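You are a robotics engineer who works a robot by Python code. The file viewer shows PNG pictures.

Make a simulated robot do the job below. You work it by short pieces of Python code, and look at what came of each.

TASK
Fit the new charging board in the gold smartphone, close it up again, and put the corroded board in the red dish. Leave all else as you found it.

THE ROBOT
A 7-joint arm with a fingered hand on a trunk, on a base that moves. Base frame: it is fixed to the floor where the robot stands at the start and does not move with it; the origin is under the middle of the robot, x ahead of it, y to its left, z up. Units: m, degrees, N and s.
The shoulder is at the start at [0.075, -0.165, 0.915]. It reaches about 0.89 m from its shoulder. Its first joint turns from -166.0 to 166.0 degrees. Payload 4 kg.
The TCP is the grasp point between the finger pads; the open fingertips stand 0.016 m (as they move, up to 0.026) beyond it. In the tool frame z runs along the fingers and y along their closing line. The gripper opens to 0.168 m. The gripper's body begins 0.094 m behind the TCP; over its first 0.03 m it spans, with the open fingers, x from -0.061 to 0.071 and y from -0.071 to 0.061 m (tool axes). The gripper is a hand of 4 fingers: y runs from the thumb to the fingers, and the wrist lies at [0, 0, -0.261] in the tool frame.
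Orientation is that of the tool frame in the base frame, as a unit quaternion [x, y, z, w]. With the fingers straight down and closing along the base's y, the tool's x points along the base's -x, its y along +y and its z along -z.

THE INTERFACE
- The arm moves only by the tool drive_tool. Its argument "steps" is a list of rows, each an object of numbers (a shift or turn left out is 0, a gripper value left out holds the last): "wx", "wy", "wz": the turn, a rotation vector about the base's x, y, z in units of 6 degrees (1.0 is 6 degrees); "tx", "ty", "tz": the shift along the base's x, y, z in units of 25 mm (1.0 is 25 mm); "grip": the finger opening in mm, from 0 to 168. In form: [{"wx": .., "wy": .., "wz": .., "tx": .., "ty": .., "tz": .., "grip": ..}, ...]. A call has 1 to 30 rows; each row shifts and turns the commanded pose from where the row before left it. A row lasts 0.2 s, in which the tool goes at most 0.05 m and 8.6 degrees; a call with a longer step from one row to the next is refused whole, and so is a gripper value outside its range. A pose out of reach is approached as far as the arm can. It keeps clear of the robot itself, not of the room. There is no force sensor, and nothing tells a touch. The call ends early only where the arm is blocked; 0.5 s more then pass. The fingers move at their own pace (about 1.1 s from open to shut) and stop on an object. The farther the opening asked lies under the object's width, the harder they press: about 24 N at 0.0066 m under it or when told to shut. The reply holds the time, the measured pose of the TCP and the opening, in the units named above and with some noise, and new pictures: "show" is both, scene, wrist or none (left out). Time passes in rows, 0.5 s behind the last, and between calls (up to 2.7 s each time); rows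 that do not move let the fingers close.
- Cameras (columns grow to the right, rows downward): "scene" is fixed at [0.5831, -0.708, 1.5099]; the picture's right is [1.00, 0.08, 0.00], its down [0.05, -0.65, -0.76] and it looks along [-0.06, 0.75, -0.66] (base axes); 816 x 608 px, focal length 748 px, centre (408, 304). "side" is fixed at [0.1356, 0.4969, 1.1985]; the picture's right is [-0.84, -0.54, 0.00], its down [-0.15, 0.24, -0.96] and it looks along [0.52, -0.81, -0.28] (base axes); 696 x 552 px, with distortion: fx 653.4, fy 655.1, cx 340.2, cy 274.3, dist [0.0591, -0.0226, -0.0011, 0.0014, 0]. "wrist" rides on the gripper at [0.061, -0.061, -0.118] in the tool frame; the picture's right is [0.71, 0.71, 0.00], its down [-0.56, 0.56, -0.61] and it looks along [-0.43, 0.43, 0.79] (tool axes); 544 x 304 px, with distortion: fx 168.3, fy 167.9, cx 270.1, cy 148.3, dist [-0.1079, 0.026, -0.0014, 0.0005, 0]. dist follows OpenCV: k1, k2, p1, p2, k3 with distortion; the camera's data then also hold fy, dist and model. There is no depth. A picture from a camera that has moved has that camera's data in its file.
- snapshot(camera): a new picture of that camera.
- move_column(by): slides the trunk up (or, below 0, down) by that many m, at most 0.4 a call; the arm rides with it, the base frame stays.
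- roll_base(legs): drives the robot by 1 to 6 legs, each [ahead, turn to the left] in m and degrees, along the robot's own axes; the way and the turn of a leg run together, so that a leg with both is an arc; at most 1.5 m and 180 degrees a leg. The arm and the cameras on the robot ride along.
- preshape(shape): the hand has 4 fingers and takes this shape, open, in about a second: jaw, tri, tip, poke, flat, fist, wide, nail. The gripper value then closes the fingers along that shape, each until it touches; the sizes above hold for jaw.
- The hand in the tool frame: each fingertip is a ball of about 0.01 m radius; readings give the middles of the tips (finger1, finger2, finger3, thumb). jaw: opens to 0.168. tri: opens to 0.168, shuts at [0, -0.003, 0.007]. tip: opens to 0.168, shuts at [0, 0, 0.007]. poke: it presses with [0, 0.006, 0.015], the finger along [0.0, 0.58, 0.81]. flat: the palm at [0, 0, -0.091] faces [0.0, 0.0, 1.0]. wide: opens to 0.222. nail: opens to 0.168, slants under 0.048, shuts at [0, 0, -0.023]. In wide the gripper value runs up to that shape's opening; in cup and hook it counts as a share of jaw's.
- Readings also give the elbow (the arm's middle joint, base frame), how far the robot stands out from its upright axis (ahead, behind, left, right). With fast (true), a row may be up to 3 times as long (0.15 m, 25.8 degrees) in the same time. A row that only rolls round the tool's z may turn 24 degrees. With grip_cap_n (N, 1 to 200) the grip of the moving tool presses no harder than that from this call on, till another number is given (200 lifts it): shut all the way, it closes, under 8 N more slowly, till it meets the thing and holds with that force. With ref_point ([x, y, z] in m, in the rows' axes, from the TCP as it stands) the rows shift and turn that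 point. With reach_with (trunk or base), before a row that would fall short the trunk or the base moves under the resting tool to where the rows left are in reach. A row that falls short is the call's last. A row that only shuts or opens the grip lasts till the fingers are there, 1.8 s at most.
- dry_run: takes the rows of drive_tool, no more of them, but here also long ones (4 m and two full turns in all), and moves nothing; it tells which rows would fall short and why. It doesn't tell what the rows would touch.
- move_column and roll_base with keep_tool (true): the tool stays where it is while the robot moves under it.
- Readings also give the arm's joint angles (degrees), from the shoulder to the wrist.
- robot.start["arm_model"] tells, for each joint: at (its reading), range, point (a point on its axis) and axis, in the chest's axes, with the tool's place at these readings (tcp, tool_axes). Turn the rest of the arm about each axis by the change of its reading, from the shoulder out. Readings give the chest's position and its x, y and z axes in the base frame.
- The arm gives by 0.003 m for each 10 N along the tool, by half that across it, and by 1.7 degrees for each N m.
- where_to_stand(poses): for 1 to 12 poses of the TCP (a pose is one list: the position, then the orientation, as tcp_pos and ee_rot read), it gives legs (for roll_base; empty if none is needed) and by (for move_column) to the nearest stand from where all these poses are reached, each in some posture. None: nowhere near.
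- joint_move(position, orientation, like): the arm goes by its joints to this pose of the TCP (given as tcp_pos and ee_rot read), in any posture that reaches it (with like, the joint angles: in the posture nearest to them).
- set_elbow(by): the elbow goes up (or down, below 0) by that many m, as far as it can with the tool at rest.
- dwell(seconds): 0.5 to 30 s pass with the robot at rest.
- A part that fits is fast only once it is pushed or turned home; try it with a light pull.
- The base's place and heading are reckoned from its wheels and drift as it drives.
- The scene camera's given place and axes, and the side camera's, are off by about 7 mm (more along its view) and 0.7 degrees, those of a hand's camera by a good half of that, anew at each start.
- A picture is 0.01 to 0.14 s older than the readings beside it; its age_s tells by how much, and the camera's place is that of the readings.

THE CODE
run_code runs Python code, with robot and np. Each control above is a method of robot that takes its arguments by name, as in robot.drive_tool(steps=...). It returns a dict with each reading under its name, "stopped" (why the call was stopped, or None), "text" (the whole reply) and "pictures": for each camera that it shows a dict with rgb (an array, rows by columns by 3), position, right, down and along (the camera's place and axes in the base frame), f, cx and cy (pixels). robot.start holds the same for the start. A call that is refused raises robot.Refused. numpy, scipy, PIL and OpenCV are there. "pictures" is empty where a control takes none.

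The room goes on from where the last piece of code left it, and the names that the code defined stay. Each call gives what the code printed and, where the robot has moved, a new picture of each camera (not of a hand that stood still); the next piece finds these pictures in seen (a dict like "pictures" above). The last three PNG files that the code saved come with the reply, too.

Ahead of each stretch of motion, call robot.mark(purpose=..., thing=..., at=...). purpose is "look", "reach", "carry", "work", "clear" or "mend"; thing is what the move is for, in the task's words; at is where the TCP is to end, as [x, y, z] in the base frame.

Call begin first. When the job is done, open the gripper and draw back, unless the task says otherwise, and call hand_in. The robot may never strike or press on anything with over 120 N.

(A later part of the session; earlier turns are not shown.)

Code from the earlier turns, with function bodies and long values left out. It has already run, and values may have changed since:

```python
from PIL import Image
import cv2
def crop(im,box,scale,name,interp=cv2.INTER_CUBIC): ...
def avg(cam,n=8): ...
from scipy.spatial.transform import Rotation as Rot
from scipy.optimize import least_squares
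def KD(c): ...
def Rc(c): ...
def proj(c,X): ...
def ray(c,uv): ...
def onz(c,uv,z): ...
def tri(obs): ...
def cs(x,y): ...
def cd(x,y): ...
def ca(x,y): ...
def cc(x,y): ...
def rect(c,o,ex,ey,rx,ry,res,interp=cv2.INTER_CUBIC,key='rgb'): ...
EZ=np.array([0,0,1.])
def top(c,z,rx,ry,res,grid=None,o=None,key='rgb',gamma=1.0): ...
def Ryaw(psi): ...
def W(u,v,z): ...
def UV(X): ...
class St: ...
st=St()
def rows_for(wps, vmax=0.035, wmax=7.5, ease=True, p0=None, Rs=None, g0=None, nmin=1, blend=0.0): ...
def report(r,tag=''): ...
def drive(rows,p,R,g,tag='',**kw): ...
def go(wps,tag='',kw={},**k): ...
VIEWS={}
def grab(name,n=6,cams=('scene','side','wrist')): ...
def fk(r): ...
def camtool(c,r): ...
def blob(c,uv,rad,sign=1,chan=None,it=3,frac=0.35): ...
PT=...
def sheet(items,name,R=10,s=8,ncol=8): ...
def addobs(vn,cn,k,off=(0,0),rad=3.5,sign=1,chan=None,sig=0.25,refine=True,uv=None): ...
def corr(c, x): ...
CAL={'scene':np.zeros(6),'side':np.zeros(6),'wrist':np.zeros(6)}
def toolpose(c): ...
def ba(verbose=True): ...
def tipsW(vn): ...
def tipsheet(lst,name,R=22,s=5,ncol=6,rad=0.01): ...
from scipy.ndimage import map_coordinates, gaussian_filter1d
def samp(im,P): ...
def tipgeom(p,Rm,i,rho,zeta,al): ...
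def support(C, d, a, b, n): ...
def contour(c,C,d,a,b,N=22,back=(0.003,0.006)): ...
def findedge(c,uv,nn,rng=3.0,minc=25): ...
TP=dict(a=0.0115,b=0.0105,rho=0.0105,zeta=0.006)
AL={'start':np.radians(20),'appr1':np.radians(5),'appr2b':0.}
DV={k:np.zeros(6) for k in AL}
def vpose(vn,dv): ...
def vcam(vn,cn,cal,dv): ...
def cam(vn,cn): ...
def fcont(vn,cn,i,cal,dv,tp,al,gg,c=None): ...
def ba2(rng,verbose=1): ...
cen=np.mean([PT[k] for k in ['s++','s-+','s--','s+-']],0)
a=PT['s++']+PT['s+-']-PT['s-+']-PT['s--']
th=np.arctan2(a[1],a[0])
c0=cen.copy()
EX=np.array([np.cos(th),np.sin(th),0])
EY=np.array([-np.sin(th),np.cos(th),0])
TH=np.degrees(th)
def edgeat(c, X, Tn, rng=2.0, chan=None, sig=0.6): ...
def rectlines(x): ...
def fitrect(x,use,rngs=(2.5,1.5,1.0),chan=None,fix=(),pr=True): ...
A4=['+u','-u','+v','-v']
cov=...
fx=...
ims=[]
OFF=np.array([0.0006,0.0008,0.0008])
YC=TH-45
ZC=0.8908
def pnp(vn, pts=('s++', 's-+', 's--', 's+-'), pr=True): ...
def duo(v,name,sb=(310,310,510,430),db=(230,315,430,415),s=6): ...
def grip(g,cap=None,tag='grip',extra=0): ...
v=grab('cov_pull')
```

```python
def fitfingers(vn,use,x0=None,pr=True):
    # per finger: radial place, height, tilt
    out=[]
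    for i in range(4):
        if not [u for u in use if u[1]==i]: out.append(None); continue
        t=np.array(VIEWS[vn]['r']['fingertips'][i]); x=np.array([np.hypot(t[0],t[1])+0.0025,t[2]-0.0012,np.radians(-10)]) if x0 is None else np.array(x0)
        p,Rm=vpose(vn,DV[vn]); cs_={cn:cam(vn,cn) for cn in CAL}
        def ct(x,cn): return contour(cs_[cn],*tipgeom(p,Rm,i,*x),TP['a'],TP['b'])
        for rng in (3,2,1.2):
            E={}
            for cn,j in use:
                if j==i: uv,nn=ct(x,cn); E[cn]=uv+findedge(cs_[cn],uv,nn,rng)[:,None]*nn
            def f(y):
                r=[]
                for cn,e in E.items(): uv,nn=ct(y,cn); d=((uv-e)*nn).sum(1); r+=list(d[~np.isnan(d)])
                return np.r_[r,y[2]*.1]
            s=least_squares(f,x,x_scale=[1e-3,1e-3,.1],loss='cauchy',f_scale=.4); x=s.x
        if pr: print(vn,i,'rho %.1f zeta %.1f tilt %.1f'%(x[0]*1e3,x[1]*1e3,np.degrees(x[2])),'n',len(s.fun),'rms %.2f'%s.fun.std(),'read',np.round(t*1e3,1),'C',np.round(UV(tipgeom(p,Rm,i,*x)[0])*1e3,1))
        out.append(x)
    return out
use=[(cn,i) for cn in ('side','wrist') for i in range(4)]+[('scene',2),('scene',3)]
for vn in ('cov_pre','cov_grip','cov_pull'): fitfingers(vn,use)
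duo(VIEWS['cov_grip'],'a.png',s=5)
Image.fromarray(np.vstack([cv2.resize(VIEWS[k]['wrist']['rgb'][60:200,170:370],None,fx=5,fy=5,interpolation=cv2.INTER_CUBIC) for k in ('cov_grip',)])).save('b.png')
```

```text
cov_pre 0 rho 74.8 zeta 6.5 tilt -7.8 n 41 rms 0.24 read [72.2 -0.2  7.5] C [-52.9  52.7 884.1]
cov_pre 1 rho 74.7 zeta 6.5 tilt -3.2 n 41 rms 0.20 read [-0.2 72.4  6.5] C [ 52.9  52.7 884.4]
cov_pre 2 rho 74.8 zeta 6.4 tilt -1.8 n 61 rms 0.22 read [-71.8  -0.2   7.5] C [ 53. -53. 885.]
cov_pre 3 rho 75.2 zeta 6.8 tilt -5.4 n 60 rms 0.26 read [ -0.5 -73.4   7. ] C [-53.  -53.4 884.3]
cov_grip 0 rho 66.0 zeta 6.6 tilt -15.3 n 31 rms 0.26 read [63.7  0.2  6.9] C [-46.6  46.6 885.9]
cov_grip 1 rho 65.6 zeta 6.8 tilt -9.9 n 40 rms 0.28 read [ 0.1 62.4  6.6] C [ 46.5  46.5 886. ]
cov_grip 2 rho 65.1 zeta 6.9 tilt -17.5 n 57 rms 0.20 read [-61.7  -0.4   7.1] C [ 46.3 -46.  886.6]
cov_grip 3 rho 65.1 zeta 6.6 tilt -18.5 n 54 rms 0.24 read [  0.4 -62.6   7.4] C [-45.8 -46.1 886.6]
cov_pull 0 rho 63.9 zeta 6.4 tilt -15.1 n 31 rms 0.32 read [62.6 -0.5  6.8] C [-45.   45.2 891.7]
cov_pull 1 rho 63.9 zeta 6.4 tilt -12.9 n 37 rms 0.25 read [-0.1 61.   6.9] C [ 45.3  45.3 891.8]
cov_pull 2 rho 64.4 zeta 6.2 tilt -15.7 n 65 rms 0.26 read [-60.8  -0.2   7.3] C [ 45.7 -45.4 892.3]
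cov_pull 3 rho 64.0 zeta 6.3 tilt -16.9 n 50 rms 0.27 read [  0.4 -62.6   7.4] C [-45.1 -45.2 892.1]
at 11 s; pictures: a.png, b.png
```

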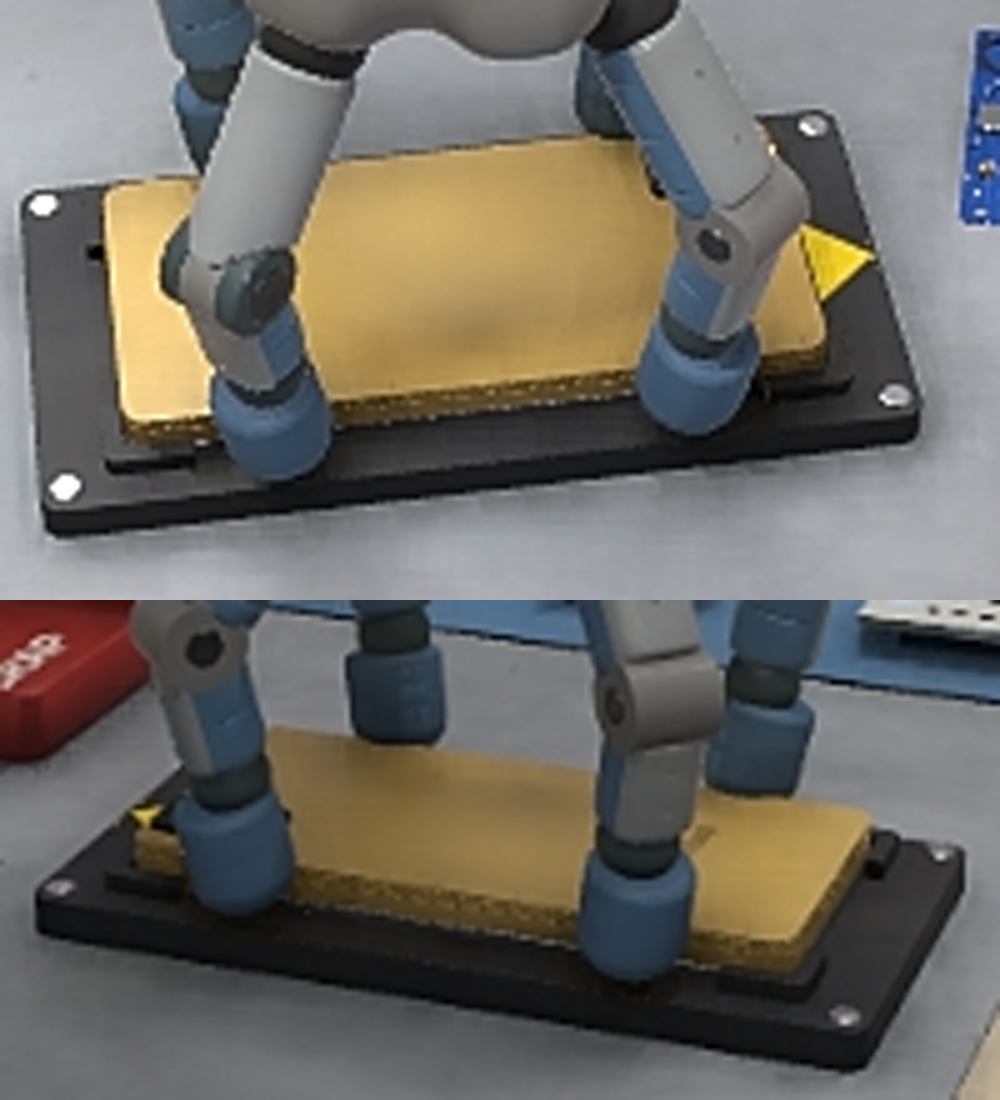

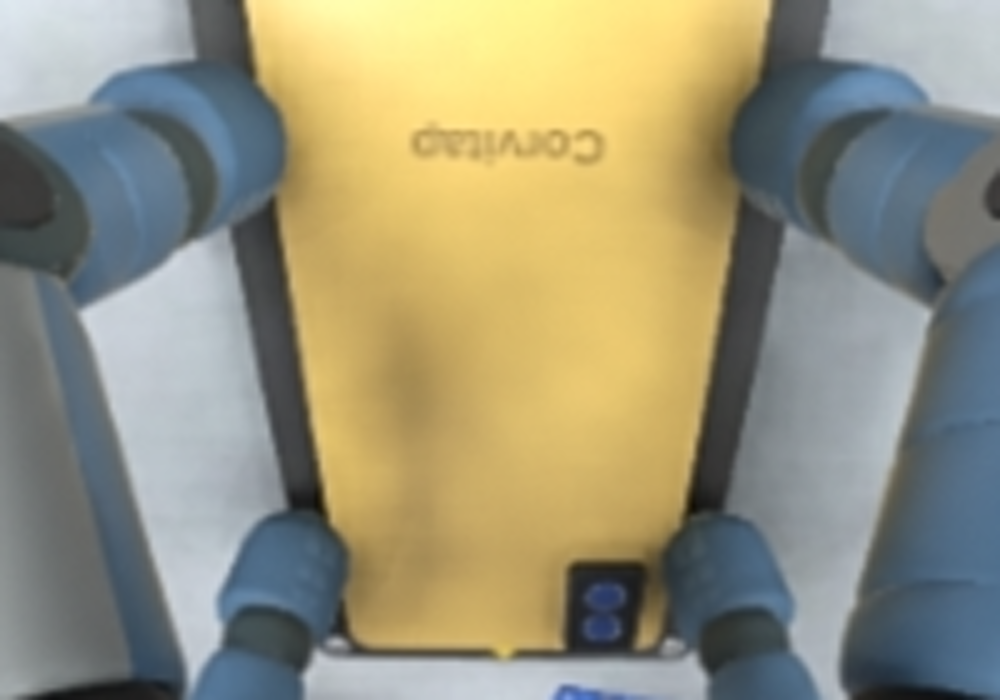

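```python
ZC=0.8902
robot.mark(purpose='mend',thing='back cover: grip it anew, square to its edges',at=W(0,0,ZC).tolist())
r=go([(W(0,0,0.908)+OFF,Ryaw(YC+6),122),(W(0,0,0.910)+OFF,Ryaw(TH-8),166),(W(0,0,0.904)+OFF,Ryaw(TH),168)],'turn',vmax=0.008,wmax=8)
v=grab('cov_pre2'); p,Rm=pnp('cov_pre2')
```

```text
turn t 13.1 stop None uvz [  1.8  -1.  904.3] err [ 1.03 -1.69 -0.5 ] rot [-0.1  -0.13 -0.14] open 0.1675
   tips [[92.8, -0.3, 7.1], [0.2, 93.4, 7.1], [-93.3, -0.2, 7.0], [0.1, -92.9, 7.3]]
cov_pre2 n [18, 12, 20, 16] rms 0.14 dv [-0.07 -0.51 -0.04] [-0.96 -1.07 -1.41] TCP [ -0.11   0.18 903.17] cmd [  0.76   0.65 904.8 ] rot [-0.34 -0.55 -0.25]
at 13 s; pictures: scene, wrist, side
```

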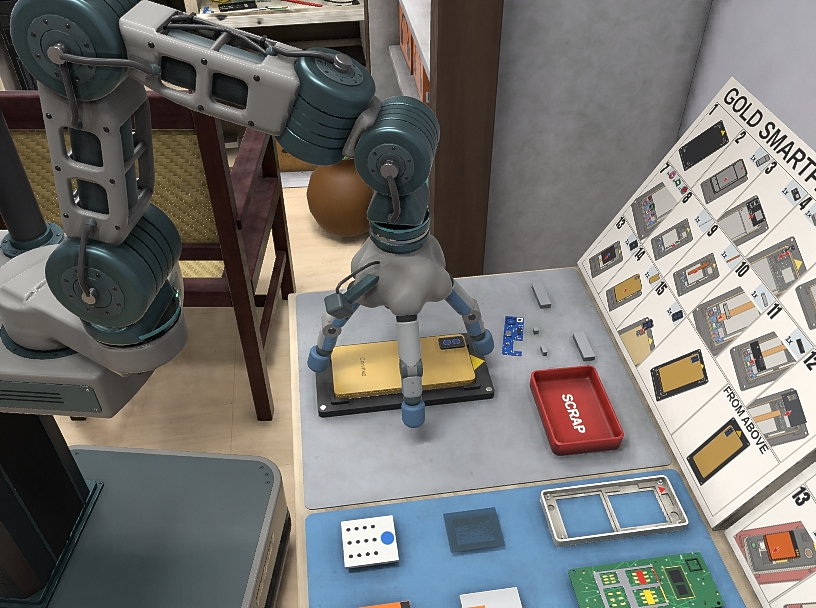

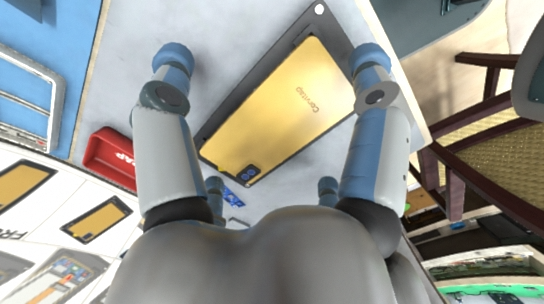

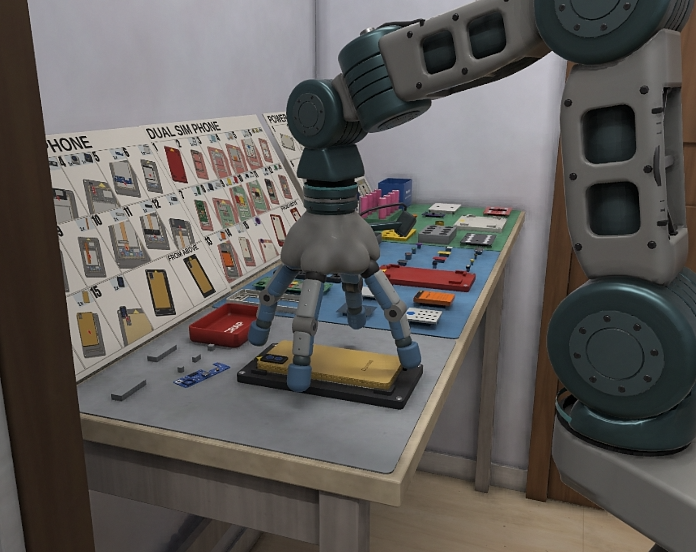

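```python
# bottom edge of the fixture = mat height
x=fx.copy(); x[5]=0.8635
xb=fitrect(x,[(cam('start','scene'),['-v']),(cam('start','side'),['+v','-u'])],fix=(0,1,2,3,4))
ZM=xb[5]
def fxlines(c):
    Ls=rectlines(fx); Lb=rectlines(np.r_[fx[:5],ZM]); q=UV(c['position']); out={}
    vis={'+u':q[0]>fx[2]/2,'-u':q[0]<-fx[2]/2,'+v':q[1]>fx[3]/2,'-v':q[1]<-fx[3]/2}
    for k in A4: out[k]=Lb[k] if vis[k] else Ls[k]
    return out
def fxedges(c,rng):
    Ls=fxlines(c); E=[]
    for k in A4:
        uv=proj(c,Ls[k][0]); ok=(uv[:,0]>6)&(uv[:,0]<538)&(uv[:,1]>6)&(uv[:,1]<298)&(((Ls[k][0]-c['position'])@c['along'])>0.04)
        if ok.sum()==0: continue
        X=Ls[k][0][ok]; e,nn,g=edgeat(c,X,Ls[k][1],rng)
        out={'+u':EX,'-u':-EX,'+v':EY,'-v':-EY}[k]; sg=np.sign(((proj(c,X+1e-3*out)-proj(c,X))*nn).sum(1))[:,None]
        a=samp(c['f32'],e+2.5*nn*sg); b=samp(c['f32'],e-2*nn*sg); a2=samp(c['f32'],e+5*nn*sg)
        sat=np.maximum(np.ptp(a,axis=1),np.ptp(b,axis=1)); m=(a.mean(1)>1.35*b.mean(1))&(sat<28)&(np.abs(a2.mean(1)/a.mean(1)-1)<.25)
        if m.sum(): E.append((X[m],e[m],nn[m],k))
    return E
def pnp(vn,pr=True,srot=.04):
    dv=np.zeros(6)
    for rng in (2.8,1.2):
        E=fxedges(vcam(vn,'wrist',CAL,dv),rng)
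        def f(d):
            c=vcam(vn,'wrist',CAL,d); r=[((proj(c,X)-e)*nn).sum(1)/0.4 for X,e,nn,k in E]
            r=np.concatenate(r) if r else np.zeros(0)
            r=np.sign(r)*np.sqrt(np.log1p(r*r))
            return np.r_[r,d[:3]/np.radians(srot),d[3:]/0.0008]
        s=least_squares(f,dv,x_scale=1e-3); dv=s.x
    DV[vn]=dv; p,Rm=vpose(vn,dv); sd=np.sqrt(np.diag(np.linalg.inv(s.jac.T@s.jac)))[3:]
    if pr: print(vn,'n',[(e[3],len(e[0])) for e in E],'rms',round(float(np.sqrt(np.mean(s.fun[:-6]**2))*.4),2),'dv',np.round(np.degrees(dv[:3]),2),np.round(dv[3:]*1000,1),'sd',np.round(sd*1e3,2),'\n    TCP',np.round(UV(p)*1000,2),'-cmd',np.round((UV(p)-UV(VIEWS[vn]['cmd'][0]))*1000,2),'rot',np.round(np.degrees((Rot.from_matrix(Rm)*VIEWS[vn]['cmd'][1].inv()).as_rotvec()),2))
    return p,Rm
for vn in ('cov_pre','cov_grip','cov_pull','cov_pre2'): pnp(vn)
```

```text
-v 0.01/0.12 +v -0.02/0.12 -u -0.01/0.07 
 [  0.2    0.02 199.33 101.37 861.97] yaw 0.05
cov_pre n [('+u', 8), ('+v', 17), ('-v', 15)] rms 0.11 dv [-0.    0.01  0.01] [-0.5 -0.9 -0.1] sd [0.37 0.12 0.18] 
    TCP [  0.04  -0.15 890.99] -cmd [-0.72 -0.8  -0.61] rot [-0.22 -0.23  0.02]
cov_grip n [('+u', 8), ('+v', 15), ('-v', 15)] rms 0.1 dv [-0. -0.  0.] [ 0.6 -1.7 -1.3] sd [0.38 0.12 0.19] 
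    TCP [  0.13   0.03 893.06] -cmd [-0.64 -0.61  1.46] rot [-0.38 -0.25  0.07]
cov_pull n [('+u', 9), ('+v', 15), ('-v', 15)] rms 0.1 dv [-0.01  0.01  0.  ] [-0.9 -1.5 -0.5] sd [0.37 0.12 0.2 ] 
    TCP [  0.29   0.13 898.29] -cmd [-0.48 -0.52 -1.31] rot [-0.14 -0.15  0.02]
cov_pre2 n [('+u', 17), ('-u', 12), ('+v', 20), ('-v', 25)] rms 0.15 dv [-0.01 -0.   -0.  ] [-0.2 -1.7 -0.8] sd [0.09 0.08 0.14] 
    TCP [  0.47  -0.58 903.78] -cmd [-0.29 -1.23 -1.02] rot [-0.27 -0.04 -0.21]
at 13 s; pictures: none, as the robot has not moved
```

```python
def Wv(u,v,z): return u*EX+v*EY+z*EZ
OFF=Wv(0.0005,0.0011,0.0008); ROFF=Rot.from_rotvec(np.radians([0.23,0.1,0.1]))
def RY(psi): return ROFF*Ryaw(psi)
r=go([(W(0,0,ZC)+OFF,RY(TH))],'down',vmax=0.007)
v=grab('cov_pre3'); pnp('cov_pre3')
r=grip(60,14,extra=2)
v=grab('cov_grip2'); pnp('cov_grip2'); duo(v,'a.png',s=5)
```

```text
down t 14.3 stop None uvz [  1.7  -1.3 890.4] err [ 1.22 -2.43 -0.6 ] rot [-0.02  0.04  0.11] open 0.1675
   tips [[92.8, -0.3, 7.1], [0.2, 93.4, 7.1], [-93.3, -0.2, 7.0], [0.1, -92.9, 7.3]]
cov_pre3 n [('+u', 11), ('-u', 11), ('+v', 1), ('-v', 23)] rms 0.19 dv [-0.   -0.   -0.02] [ 0.9 -1.5 -0.1] sd [0.09 0.08 0.18] 
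    TCP [  0.35  -0.05 890.47] -cmd [-0.15 -1.15 -0.53] rot [ 0.   -0.03  0.29]
grip t 16.6 stop None uvz [  2.3  -0.5 891.5] err [ 1.81 -1.64  0.5 ] rot [-0.12 -0.09  0.11] open 0.1011
   tips [[86.7, 0.6, 7.7], [0.1, 45.2, 5.8], [-85.3, 0.3, 8.1], [0.6, -43.7, 6.3]]
cov_grip2 n [('+u', 9), ('-u', 12), ('+v', 4), ('-v', 12)] rms 0.17 dv [-0.    0.   -0.01] [-0.6 -0.5 -0.3] sd [0.1 0.1 0.2] 
    TCP [  0.48  -0.42 891.75] -cmd [-0.02 -1.52  0.75] rot [-0.09 -0.23  0.22]
at 17 s; pictures: scene, wrist, side, a.png
```

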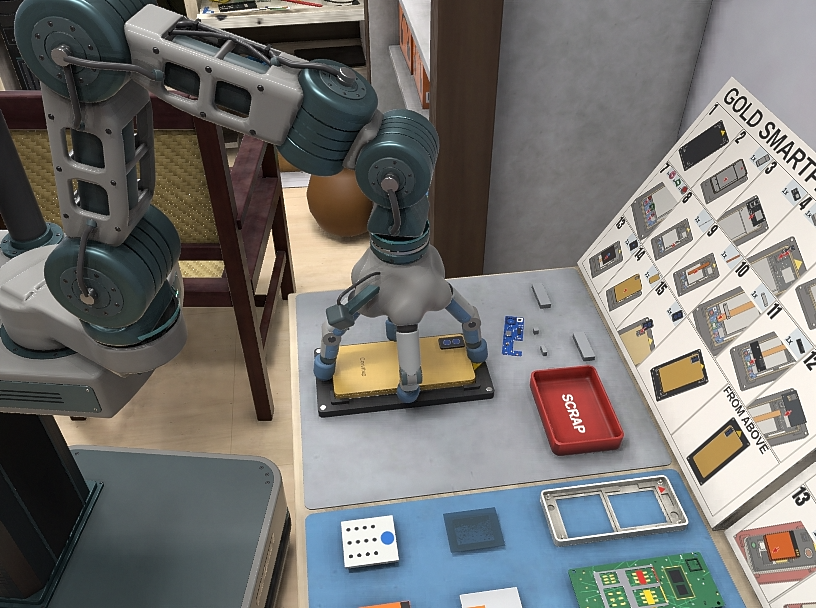

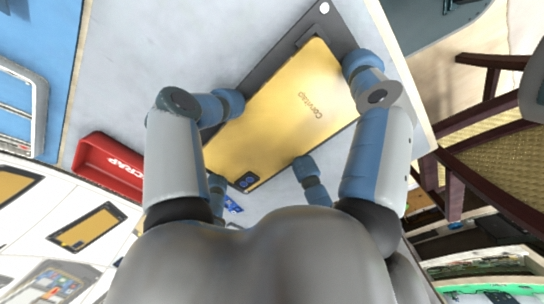

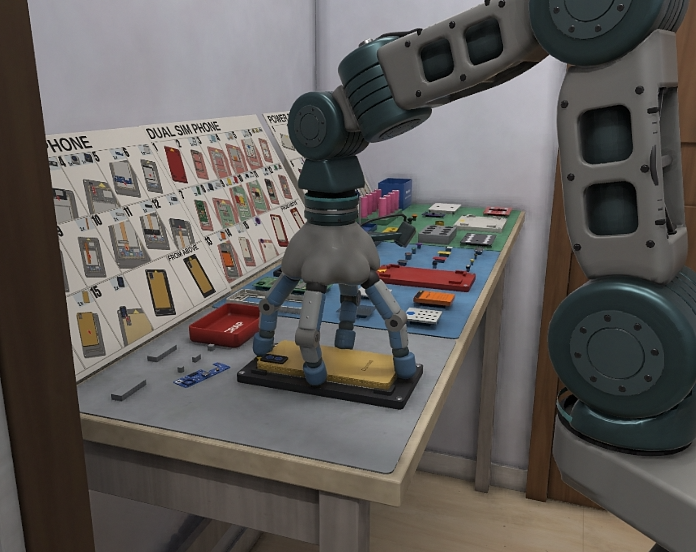

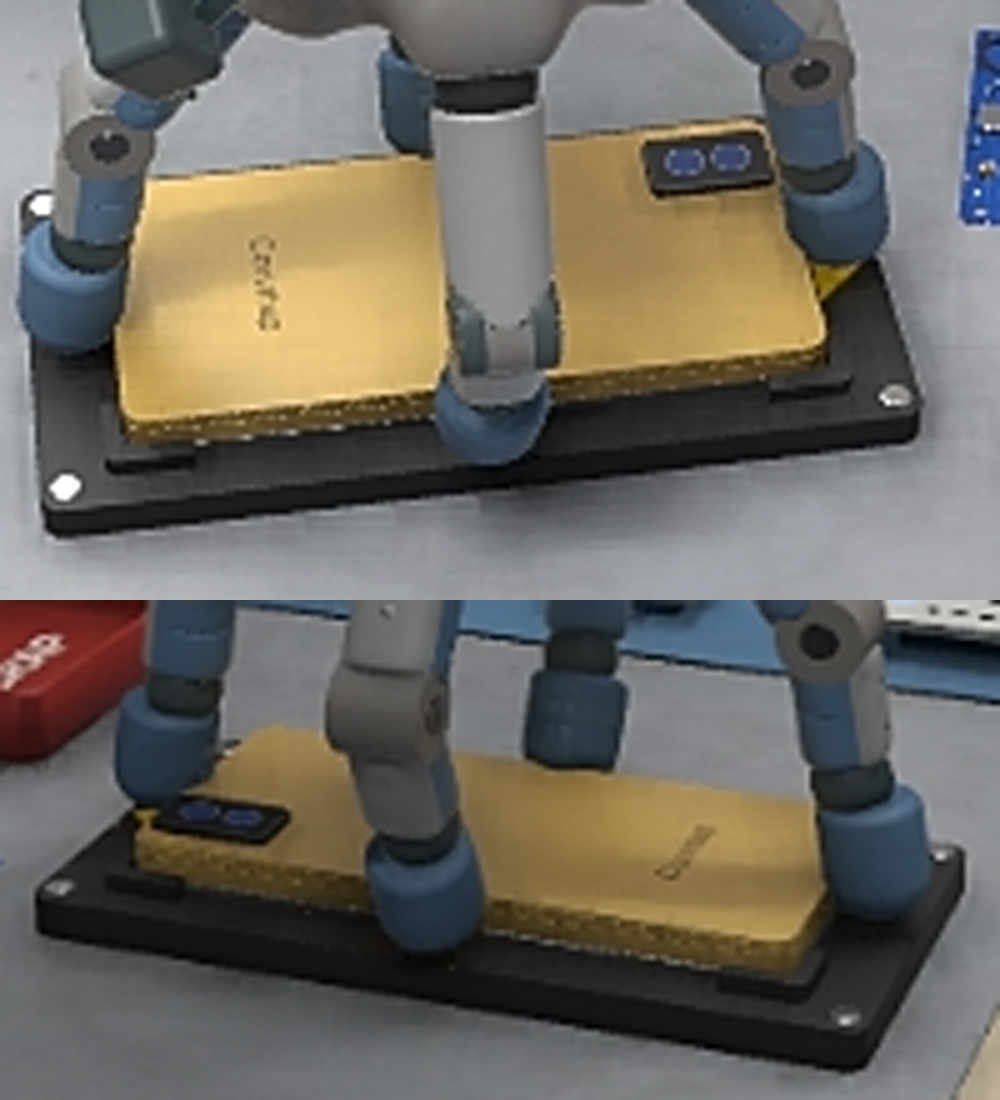

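```python
robot.mark(purpose='work',thing='back cover: pull it off its clips',at=W(0,0,ZC+0.007).tolist())
r=go([(st.p+[0,0,0.007],)],'pull',vmax=0.002,ease=False)
v=grab('cov_pull2'); pnp('cov_pull2'); duo(v,'a.png',s=5)
```

```text
pull t 17.9 stop None uvz [  1.    0.7 897.1] err [ 0.45 -0.41 -0.9 ] rot [-0.12 -0.09  0.11] open 0.0981
   tips [[86.4, -0.2, 7.7], [0.0, 40.7, 5.1], [-84.0, 0.4, 7.1], [0.5, -39.9, 5.5]]
cov_pull2 n [('+u', 8), ('-u', 12), ('+v', 13), ('-v', 14)] rms 0.16 dv [-0.   -0.   -0.01] [ 0.3 -1.2 -0.7] sd [0.1  0.09 0.17] 
    TCP [  0.63   0.27 898.15] -cmd [ 0.13 -0.83  0.15] rot [ 0.03 -0.09  0.2 ]
at 18 s; pictures: scene, wrist, side, a.png
```

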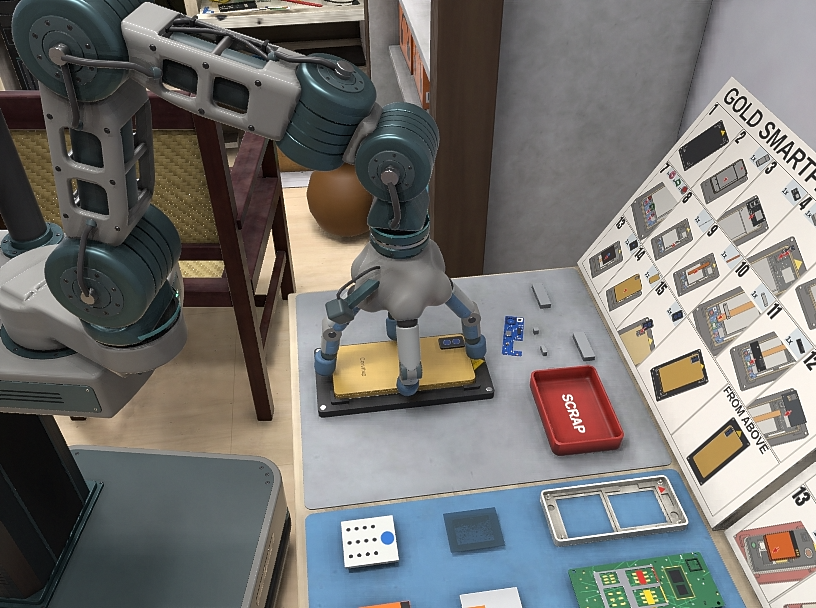

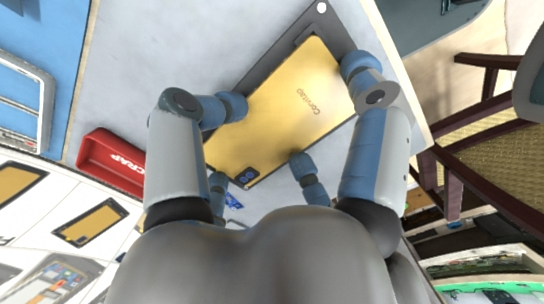

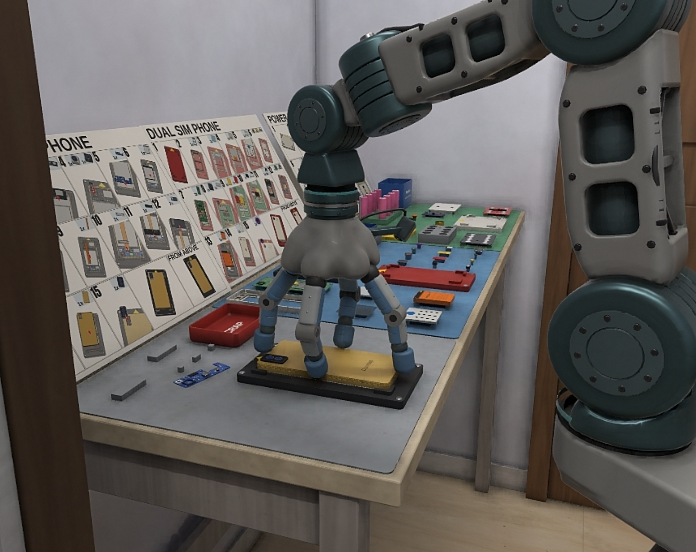

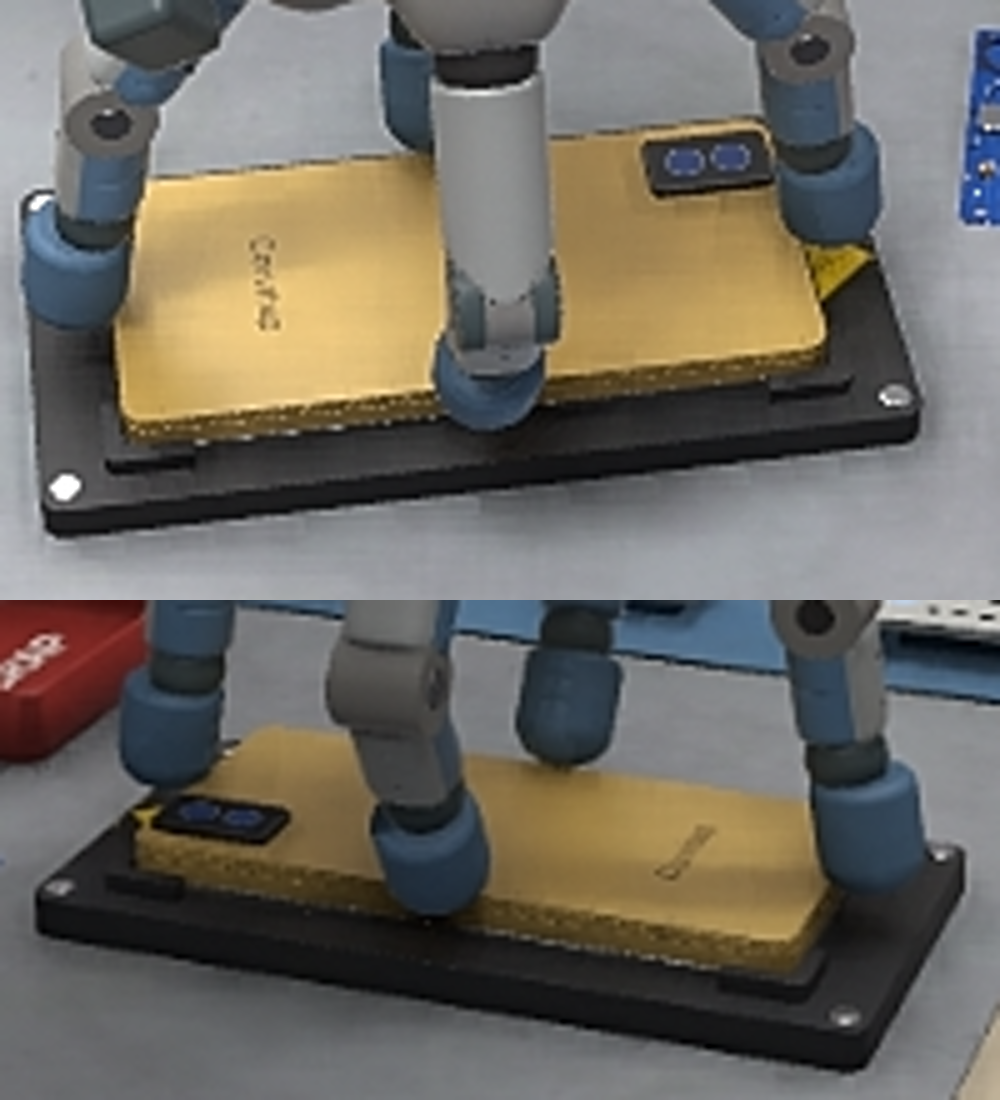

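```python
import matplotlib; matplotlib.use('Agg'); import matplotlib.pyplot as plt
def faceprofile(c,vv,ur,zr):
    H,Wd=c['f32'].shape[:2]; cs_=proj(c,np.array([W(u,vv,z) for u in ur for z in zr])); x0,y0=np.floor(cs_.min(0)).astype(int); x1,y1=np.ceil(cs_.max(0)).astype(int)
    ys,xs=np.mgrid[y0:y1+1,x0:x1+1]; d=ray(c,np.c_[xs.ravel(),ys.ravel()]); t=(vv-UV(c['position'])[1])/(d@EY); X=UV(c['position']+d*t[:,None])
    m=(X[:,0]>ur[0])&(X[:,0]<ur[1])&(X[:,2]>zr[0])&(X[:,2]<zr[1]); return X[m],c['f32'][ys.ravel()[m],xs.ravel()[m]]
fig,ax=plt.subplots(2,1,figsize=(12,8))
for a,(cn,sv) in zip(ax,[('scene',-1),('side',1)]):
    X,C=faceprofile(cam('start',cn),sv*0.038,(-.055,.045),(.870,.887))
    a.scatter(X[:,2]*1000,C[:,0],c=X[:,0],s=6); a.scatter(X[:,2]*1000,C[:,2]-60,c='b',s=2); a.set_xticks(np.arange(870,888)); a.grid()
plt.tight_layout(); plt.savefig('a.png',dpi=100); plt.close()
use=[(cn,i) for cn in ('side','wrist') for i in range(4)]+[('scene',2),('scene',3),('scene',0)]
for vn in ('cov_pre3','cov_grip2','cov_pull2'): fitfingers(vn,use)
```

```text
Traceback (most recent call last):
  File "code22", line 2, in <module>
    import matplotlib; matplotlib.use('Agg'); import matplotlib.pyplot as plt
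    ^^^^^^^^^^^^^^^^^
ModuleNotFoundError: No module named 'matplotlib'
at 18 s; pictures: none, as the robot has not moved
```

```python
def faceprofile(c,vv,ur,zr):
    H,Wd=c['f32'].shape[:2]; cs_=proj(c,np.array([W(u,vv,z) for u in ur for z in zr])); x0,y0=np.floor(cs_.min(0)).astype(int); x1,y1=np.ceil(cs_.max(0)).astype(int)
    ys,xs=np.mgrid[y0:y1+1,x0:x1+1]; d=ray(c,np.c_[xs.ravel(),ys.ravel()]); t=(vv-UV(c['position'])[1])/(d@EY); X=UV(c['position']+d*t[:,None])
    m=(X[:,0]>ur[0])&(X[:,0]<ur[1])&(X[:,2]>zr[0])&(X[:,2]<zr[1]); return X[m],c['f32'][ys.ravel()[m],xs.ravel()[m]]
ims=[]
for cn,sv in [('scene',-1),('side',1)]:
    X,C=faceprofile(cam('start',cn),sv*0.038,(-.055,.045),(.870,.887))
    im=np.full((400,1020,3),255,np.uint8)
    for z in range(870,888): cv2.line(im,((z-870)*60,0),((z-870)*60,399),(200,200,200)); cv2.putText(im,str(z),((z-870)*60+2,12),0,.4,(0,0,0))
    for x,c in zip(X,C):
        cv2.circle(im,(int((x[2]*1000-870)*60),int(399-c[0]*1.5)),1,(255,0,0),-1); cv2.circle(im,(int((x[2]*1000-870)*60),int(399-c[2]*1.5)),1,(0,0,255),-1)
    ims.append(im)
Image.fromarray(np.vstack(ims)).save('a.png')
use=[(cn,i) for cn in ('side','wrist') for i in range(4)]+[('scene',2),('scene',3),('scene',0)]
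for vn in ('cov_pre3','cov_grip2','cov_pull2'): fitfingers(vn,use)
```

```text
cov_pre3 0 rho 94.8 zeta 5.2 tilt 1.6 n 49 rms 0.28 read [92.8 -0.3  7.1] C [-94.4  -0.7 885.3]
cov_pre3 1 rho 95.2 zeta 4.9 tilt 15.8 n 49 rms 0.20 read [ 0.2 93.4  7.1] C [ -0.3  95.2 886. ]
cov_pre3 2 rho 95.3 zeta 4.7 tilt 23.0 n 40 rms 0.24 read [-93.3  -0.2   7. ] C [ 95.6   0.6 885.7]
cov_pre3 3 rho 94.8 zeta 5.2 tilt 3.8 n 64 rms 0.17 read [  0.1 -92.9   7.3] C [  1.  -94.8 884.8]
cov_grip2 0 rho 89.2 zeta 5.8 tilt 5.5 n 50 rms 0.31 read [86.7  0.6  7.7] C [-88.7  -0.9 885.7]
cov_grip2 1 rho 48.0 zeta 6.3 tilt -26.5 n 41 rms 0.23 read [ 0.1 45.2  5.8] C [  0.2  47.6 885.6]
cov_grip2 2 rho 88.7 zeta 6.7 tilt 7.8 n 43 rms 0.30 read [-85.3   0.3   8.1] C [ 89.2   0.1 885.3]
cov_grip2 3 rho 46.6 zeta 6.7 tilt -31.8 n 56 rms 0.21 read [  0.6 -43.7   6.3] C [  0.8 -47.1 885. ]
cov_pull2 0 rho 87.9 zeta 4.2 tilt 10.4 n 46 rms 0.28 read [86.4 -0.2  7.7] C [-87.3  -0.2 893.9]
cov_pull2 1 rho 43.2 zeta 5.7 tilt -27.6 n 41 rms 0.21 read [ 0.  40.7  5.1] C [  0.4  43.5 892.7]
cov_pull2 2 rho 86.5 zeta 7.0 tilt 6.4 n 50 rms 0.25 read [-84.    0.4   7.1] C [ 87.1   0.8 891.2]
cov_pull2 3 rho 43.3 zeta 5.9 tilt -32.2 n 61 rms 0.22 read [  0.5 -39.9   5.5] C [  0.9 -43.  892. ]
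at 18 s; pictures: a.png
```

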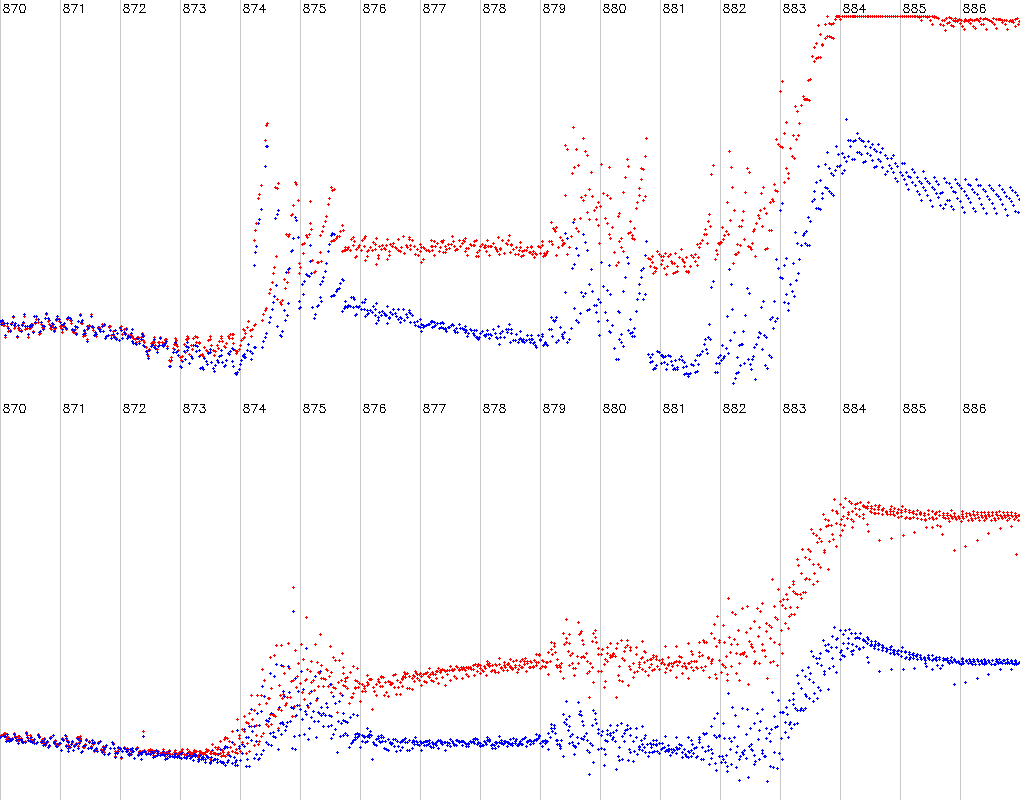

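```python
ZC=0.8882
robot.mark(purpose='mend',thing='back cover: grip it lower on its rim',at=W(0,0,ZC).tolist())
r=grip(168)
r=go([(W(0,0,ZC)+OFF,RY(TH-0.2))],'down',vmax=0.005)
r=grip(60,20,extra=2)
v=grab('cov_grip3'); pnp('cov_grip3')
robot.mark(purpose='work',thing='back cover: pull it off its clips',at=W(0,0,ZC+0.005).tolist())
r=go([(st.p+[0,0,0.005],)],'pull',vmax=0.005,ease=False)
v=grab('cov_pull3'); pnp('cov_pull3'); duo(v,'a.png',s=5)
```

```text
grip t 19.0 stop None uvz [  0.9   0.6 896.6] err [ 0.43 -0.51 -1.4 ] rot [-0.02  0.04  0.11] open 0.1661
   tips [[93.7, -0.4, 6.7], [-0.4, 93.1, 7.6], [-92.7, 0.7, 5.9], [-0.1, -92.5, 6.3]]
down t 20.0 stop None uvz [ -0.3   0.2 888.9] err [-0.8  -0.95 -0.1 ] rot [ 0.1   0.05 -0.15] open 0.1673
   tips [[93.7, -0.4, 6.7], [-0.4, 93.1, 7.6], [-92.7, 0.7, 5.9], [0.4, -94.5, 5.1]]
grip t 22.4 stop None uvz [  0.8  -1.  889. ] err [ 0.27 -2.11  0.  ] rot [ 0.1   0.05 -0.15] open 0.1036
   tips [[86.9, -0.3, 7.9], [0.2, 48.5, 7.0], [-86.6, -0.1, 7.4], [0.1, -48.4, 7.2]]
cov_grip3 n [('+u', 9), ('-u', 13), ('+v', 2), ('-v', 13)] rms 0.2 dv [-0.    0.   -0.01] [-0.  -1.9 -0.7] sd [0.09 0.1  0.2 ] 
    TCP [ -0.27  -0.39 888.79] -cmd [-0.77 -1.49 -0.21] rot [-0.04 -0.16 -0.02]
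pull t 23.3 stop None uvz [  0.8   1.  893.5] err [ 0.32 -0.07 -0.5 ] rot [ 0.1   0.05 -0.15] open 0.1006
   tips [[86.9, -0.3, 7.9], [-0.3, 45.5, 6.3], [-86.6, -0.1, 7.4], [-0.4, -43.1, 5.4]]
cov_pull3 n [('+u', 4), ('-u', 12), ('-v', 11)] rms 0.09 dv [-0.  0.  0.] [-1.2 -0.5 -0.2] sd [0.11 0.1  0.3 ] 
    TCP [ -0.04   0.93 893.87] -cmd [-0.54 -0.17 -0.13] rot [ 0.06 -0.16 -0.1 ]
at 23 s; pictures: scene, wrist, side, a.png
```

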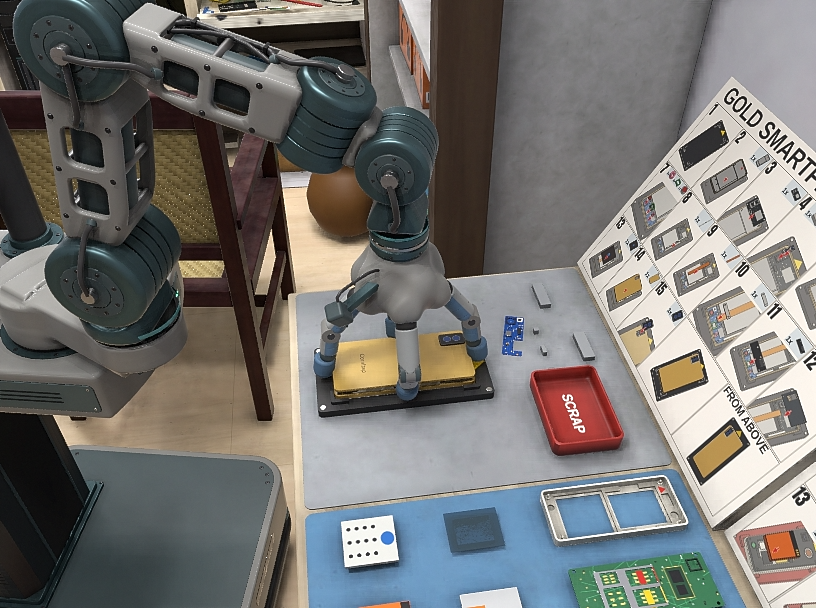

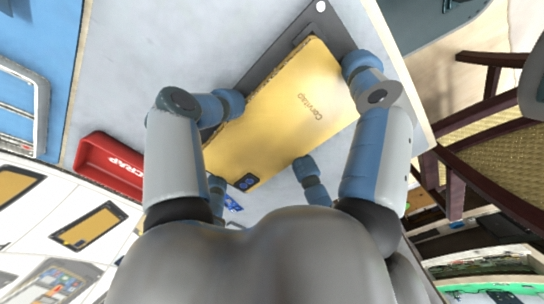

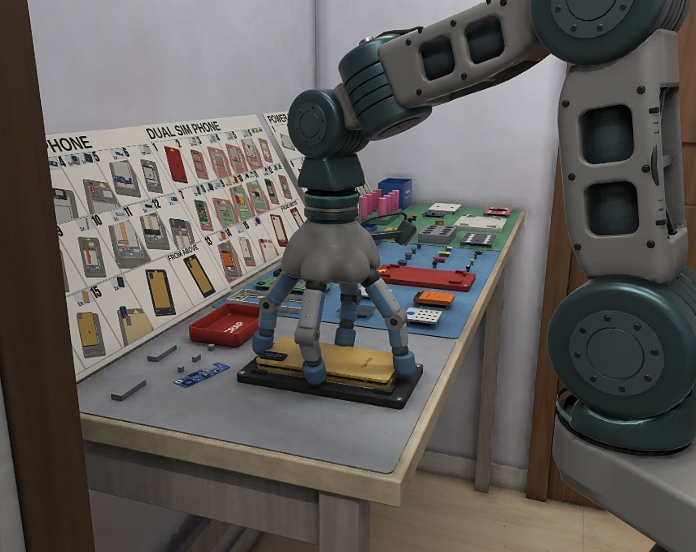

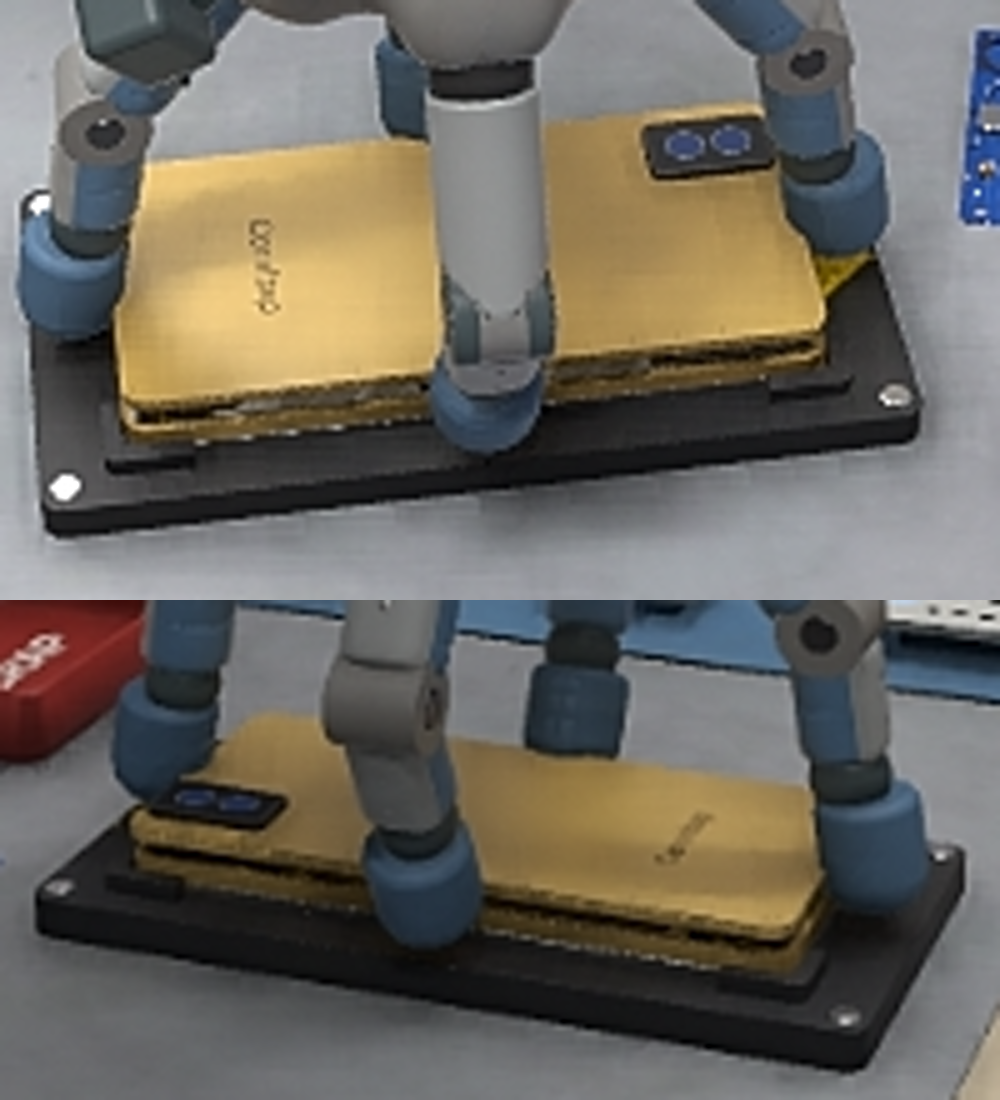

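```python
cv_=fitrect([0,0.001,.16,.076,0,.8875],[(cam('cov_pull3','scene'),['+v','-v']),(cam('cov_pull3','side'),A4),(cam('cov_pull3','wrist'),A4)],fix=(2,3))
robot.mark(purpose='carry',thing='back cover',at=W(0,0,0.965).tolist())
r=go([(W(0,0,0.905)+OFF,),(W(0,0.01,0.965)+OFF,)],'lift',vmax=0.018)
v=grab('cov_up',8); duo(v,'a.png',s=7)
top(cam('cov_up','scene'),0.880,(-.09,.09),(-.05,.05),.00012,.01,key='f32').save('b.png')
```

```text
+v 0.12/0.46 -v -0.13/0.31 +u -0.48/0.53 -u 0.27/0.59 +v 0.11/0.64 -v 0.00/0.55 +u -0.11/0.79 -u 0.03/0.63 +v -0.01/0.36 -v -0.05/0.57 
 [  0.31   1.62 160.    76.   887.37] yaw -0.0
lift t 25.2 stop None uvz [  0.    9.8 964.7] err [-0.46 -1.29 -1.1 ] rot [ 0.1   0.05 -0.15] open 0.0657
   tips [[48.2, 0.6, 7.2], [0.5, 38.9, 5.8], [-47.1, 0.2, 7.0], [-0.2, -38.4, 6.3]]
at 25 s; pictures: scene, wrist, side, a.png, b.png
```

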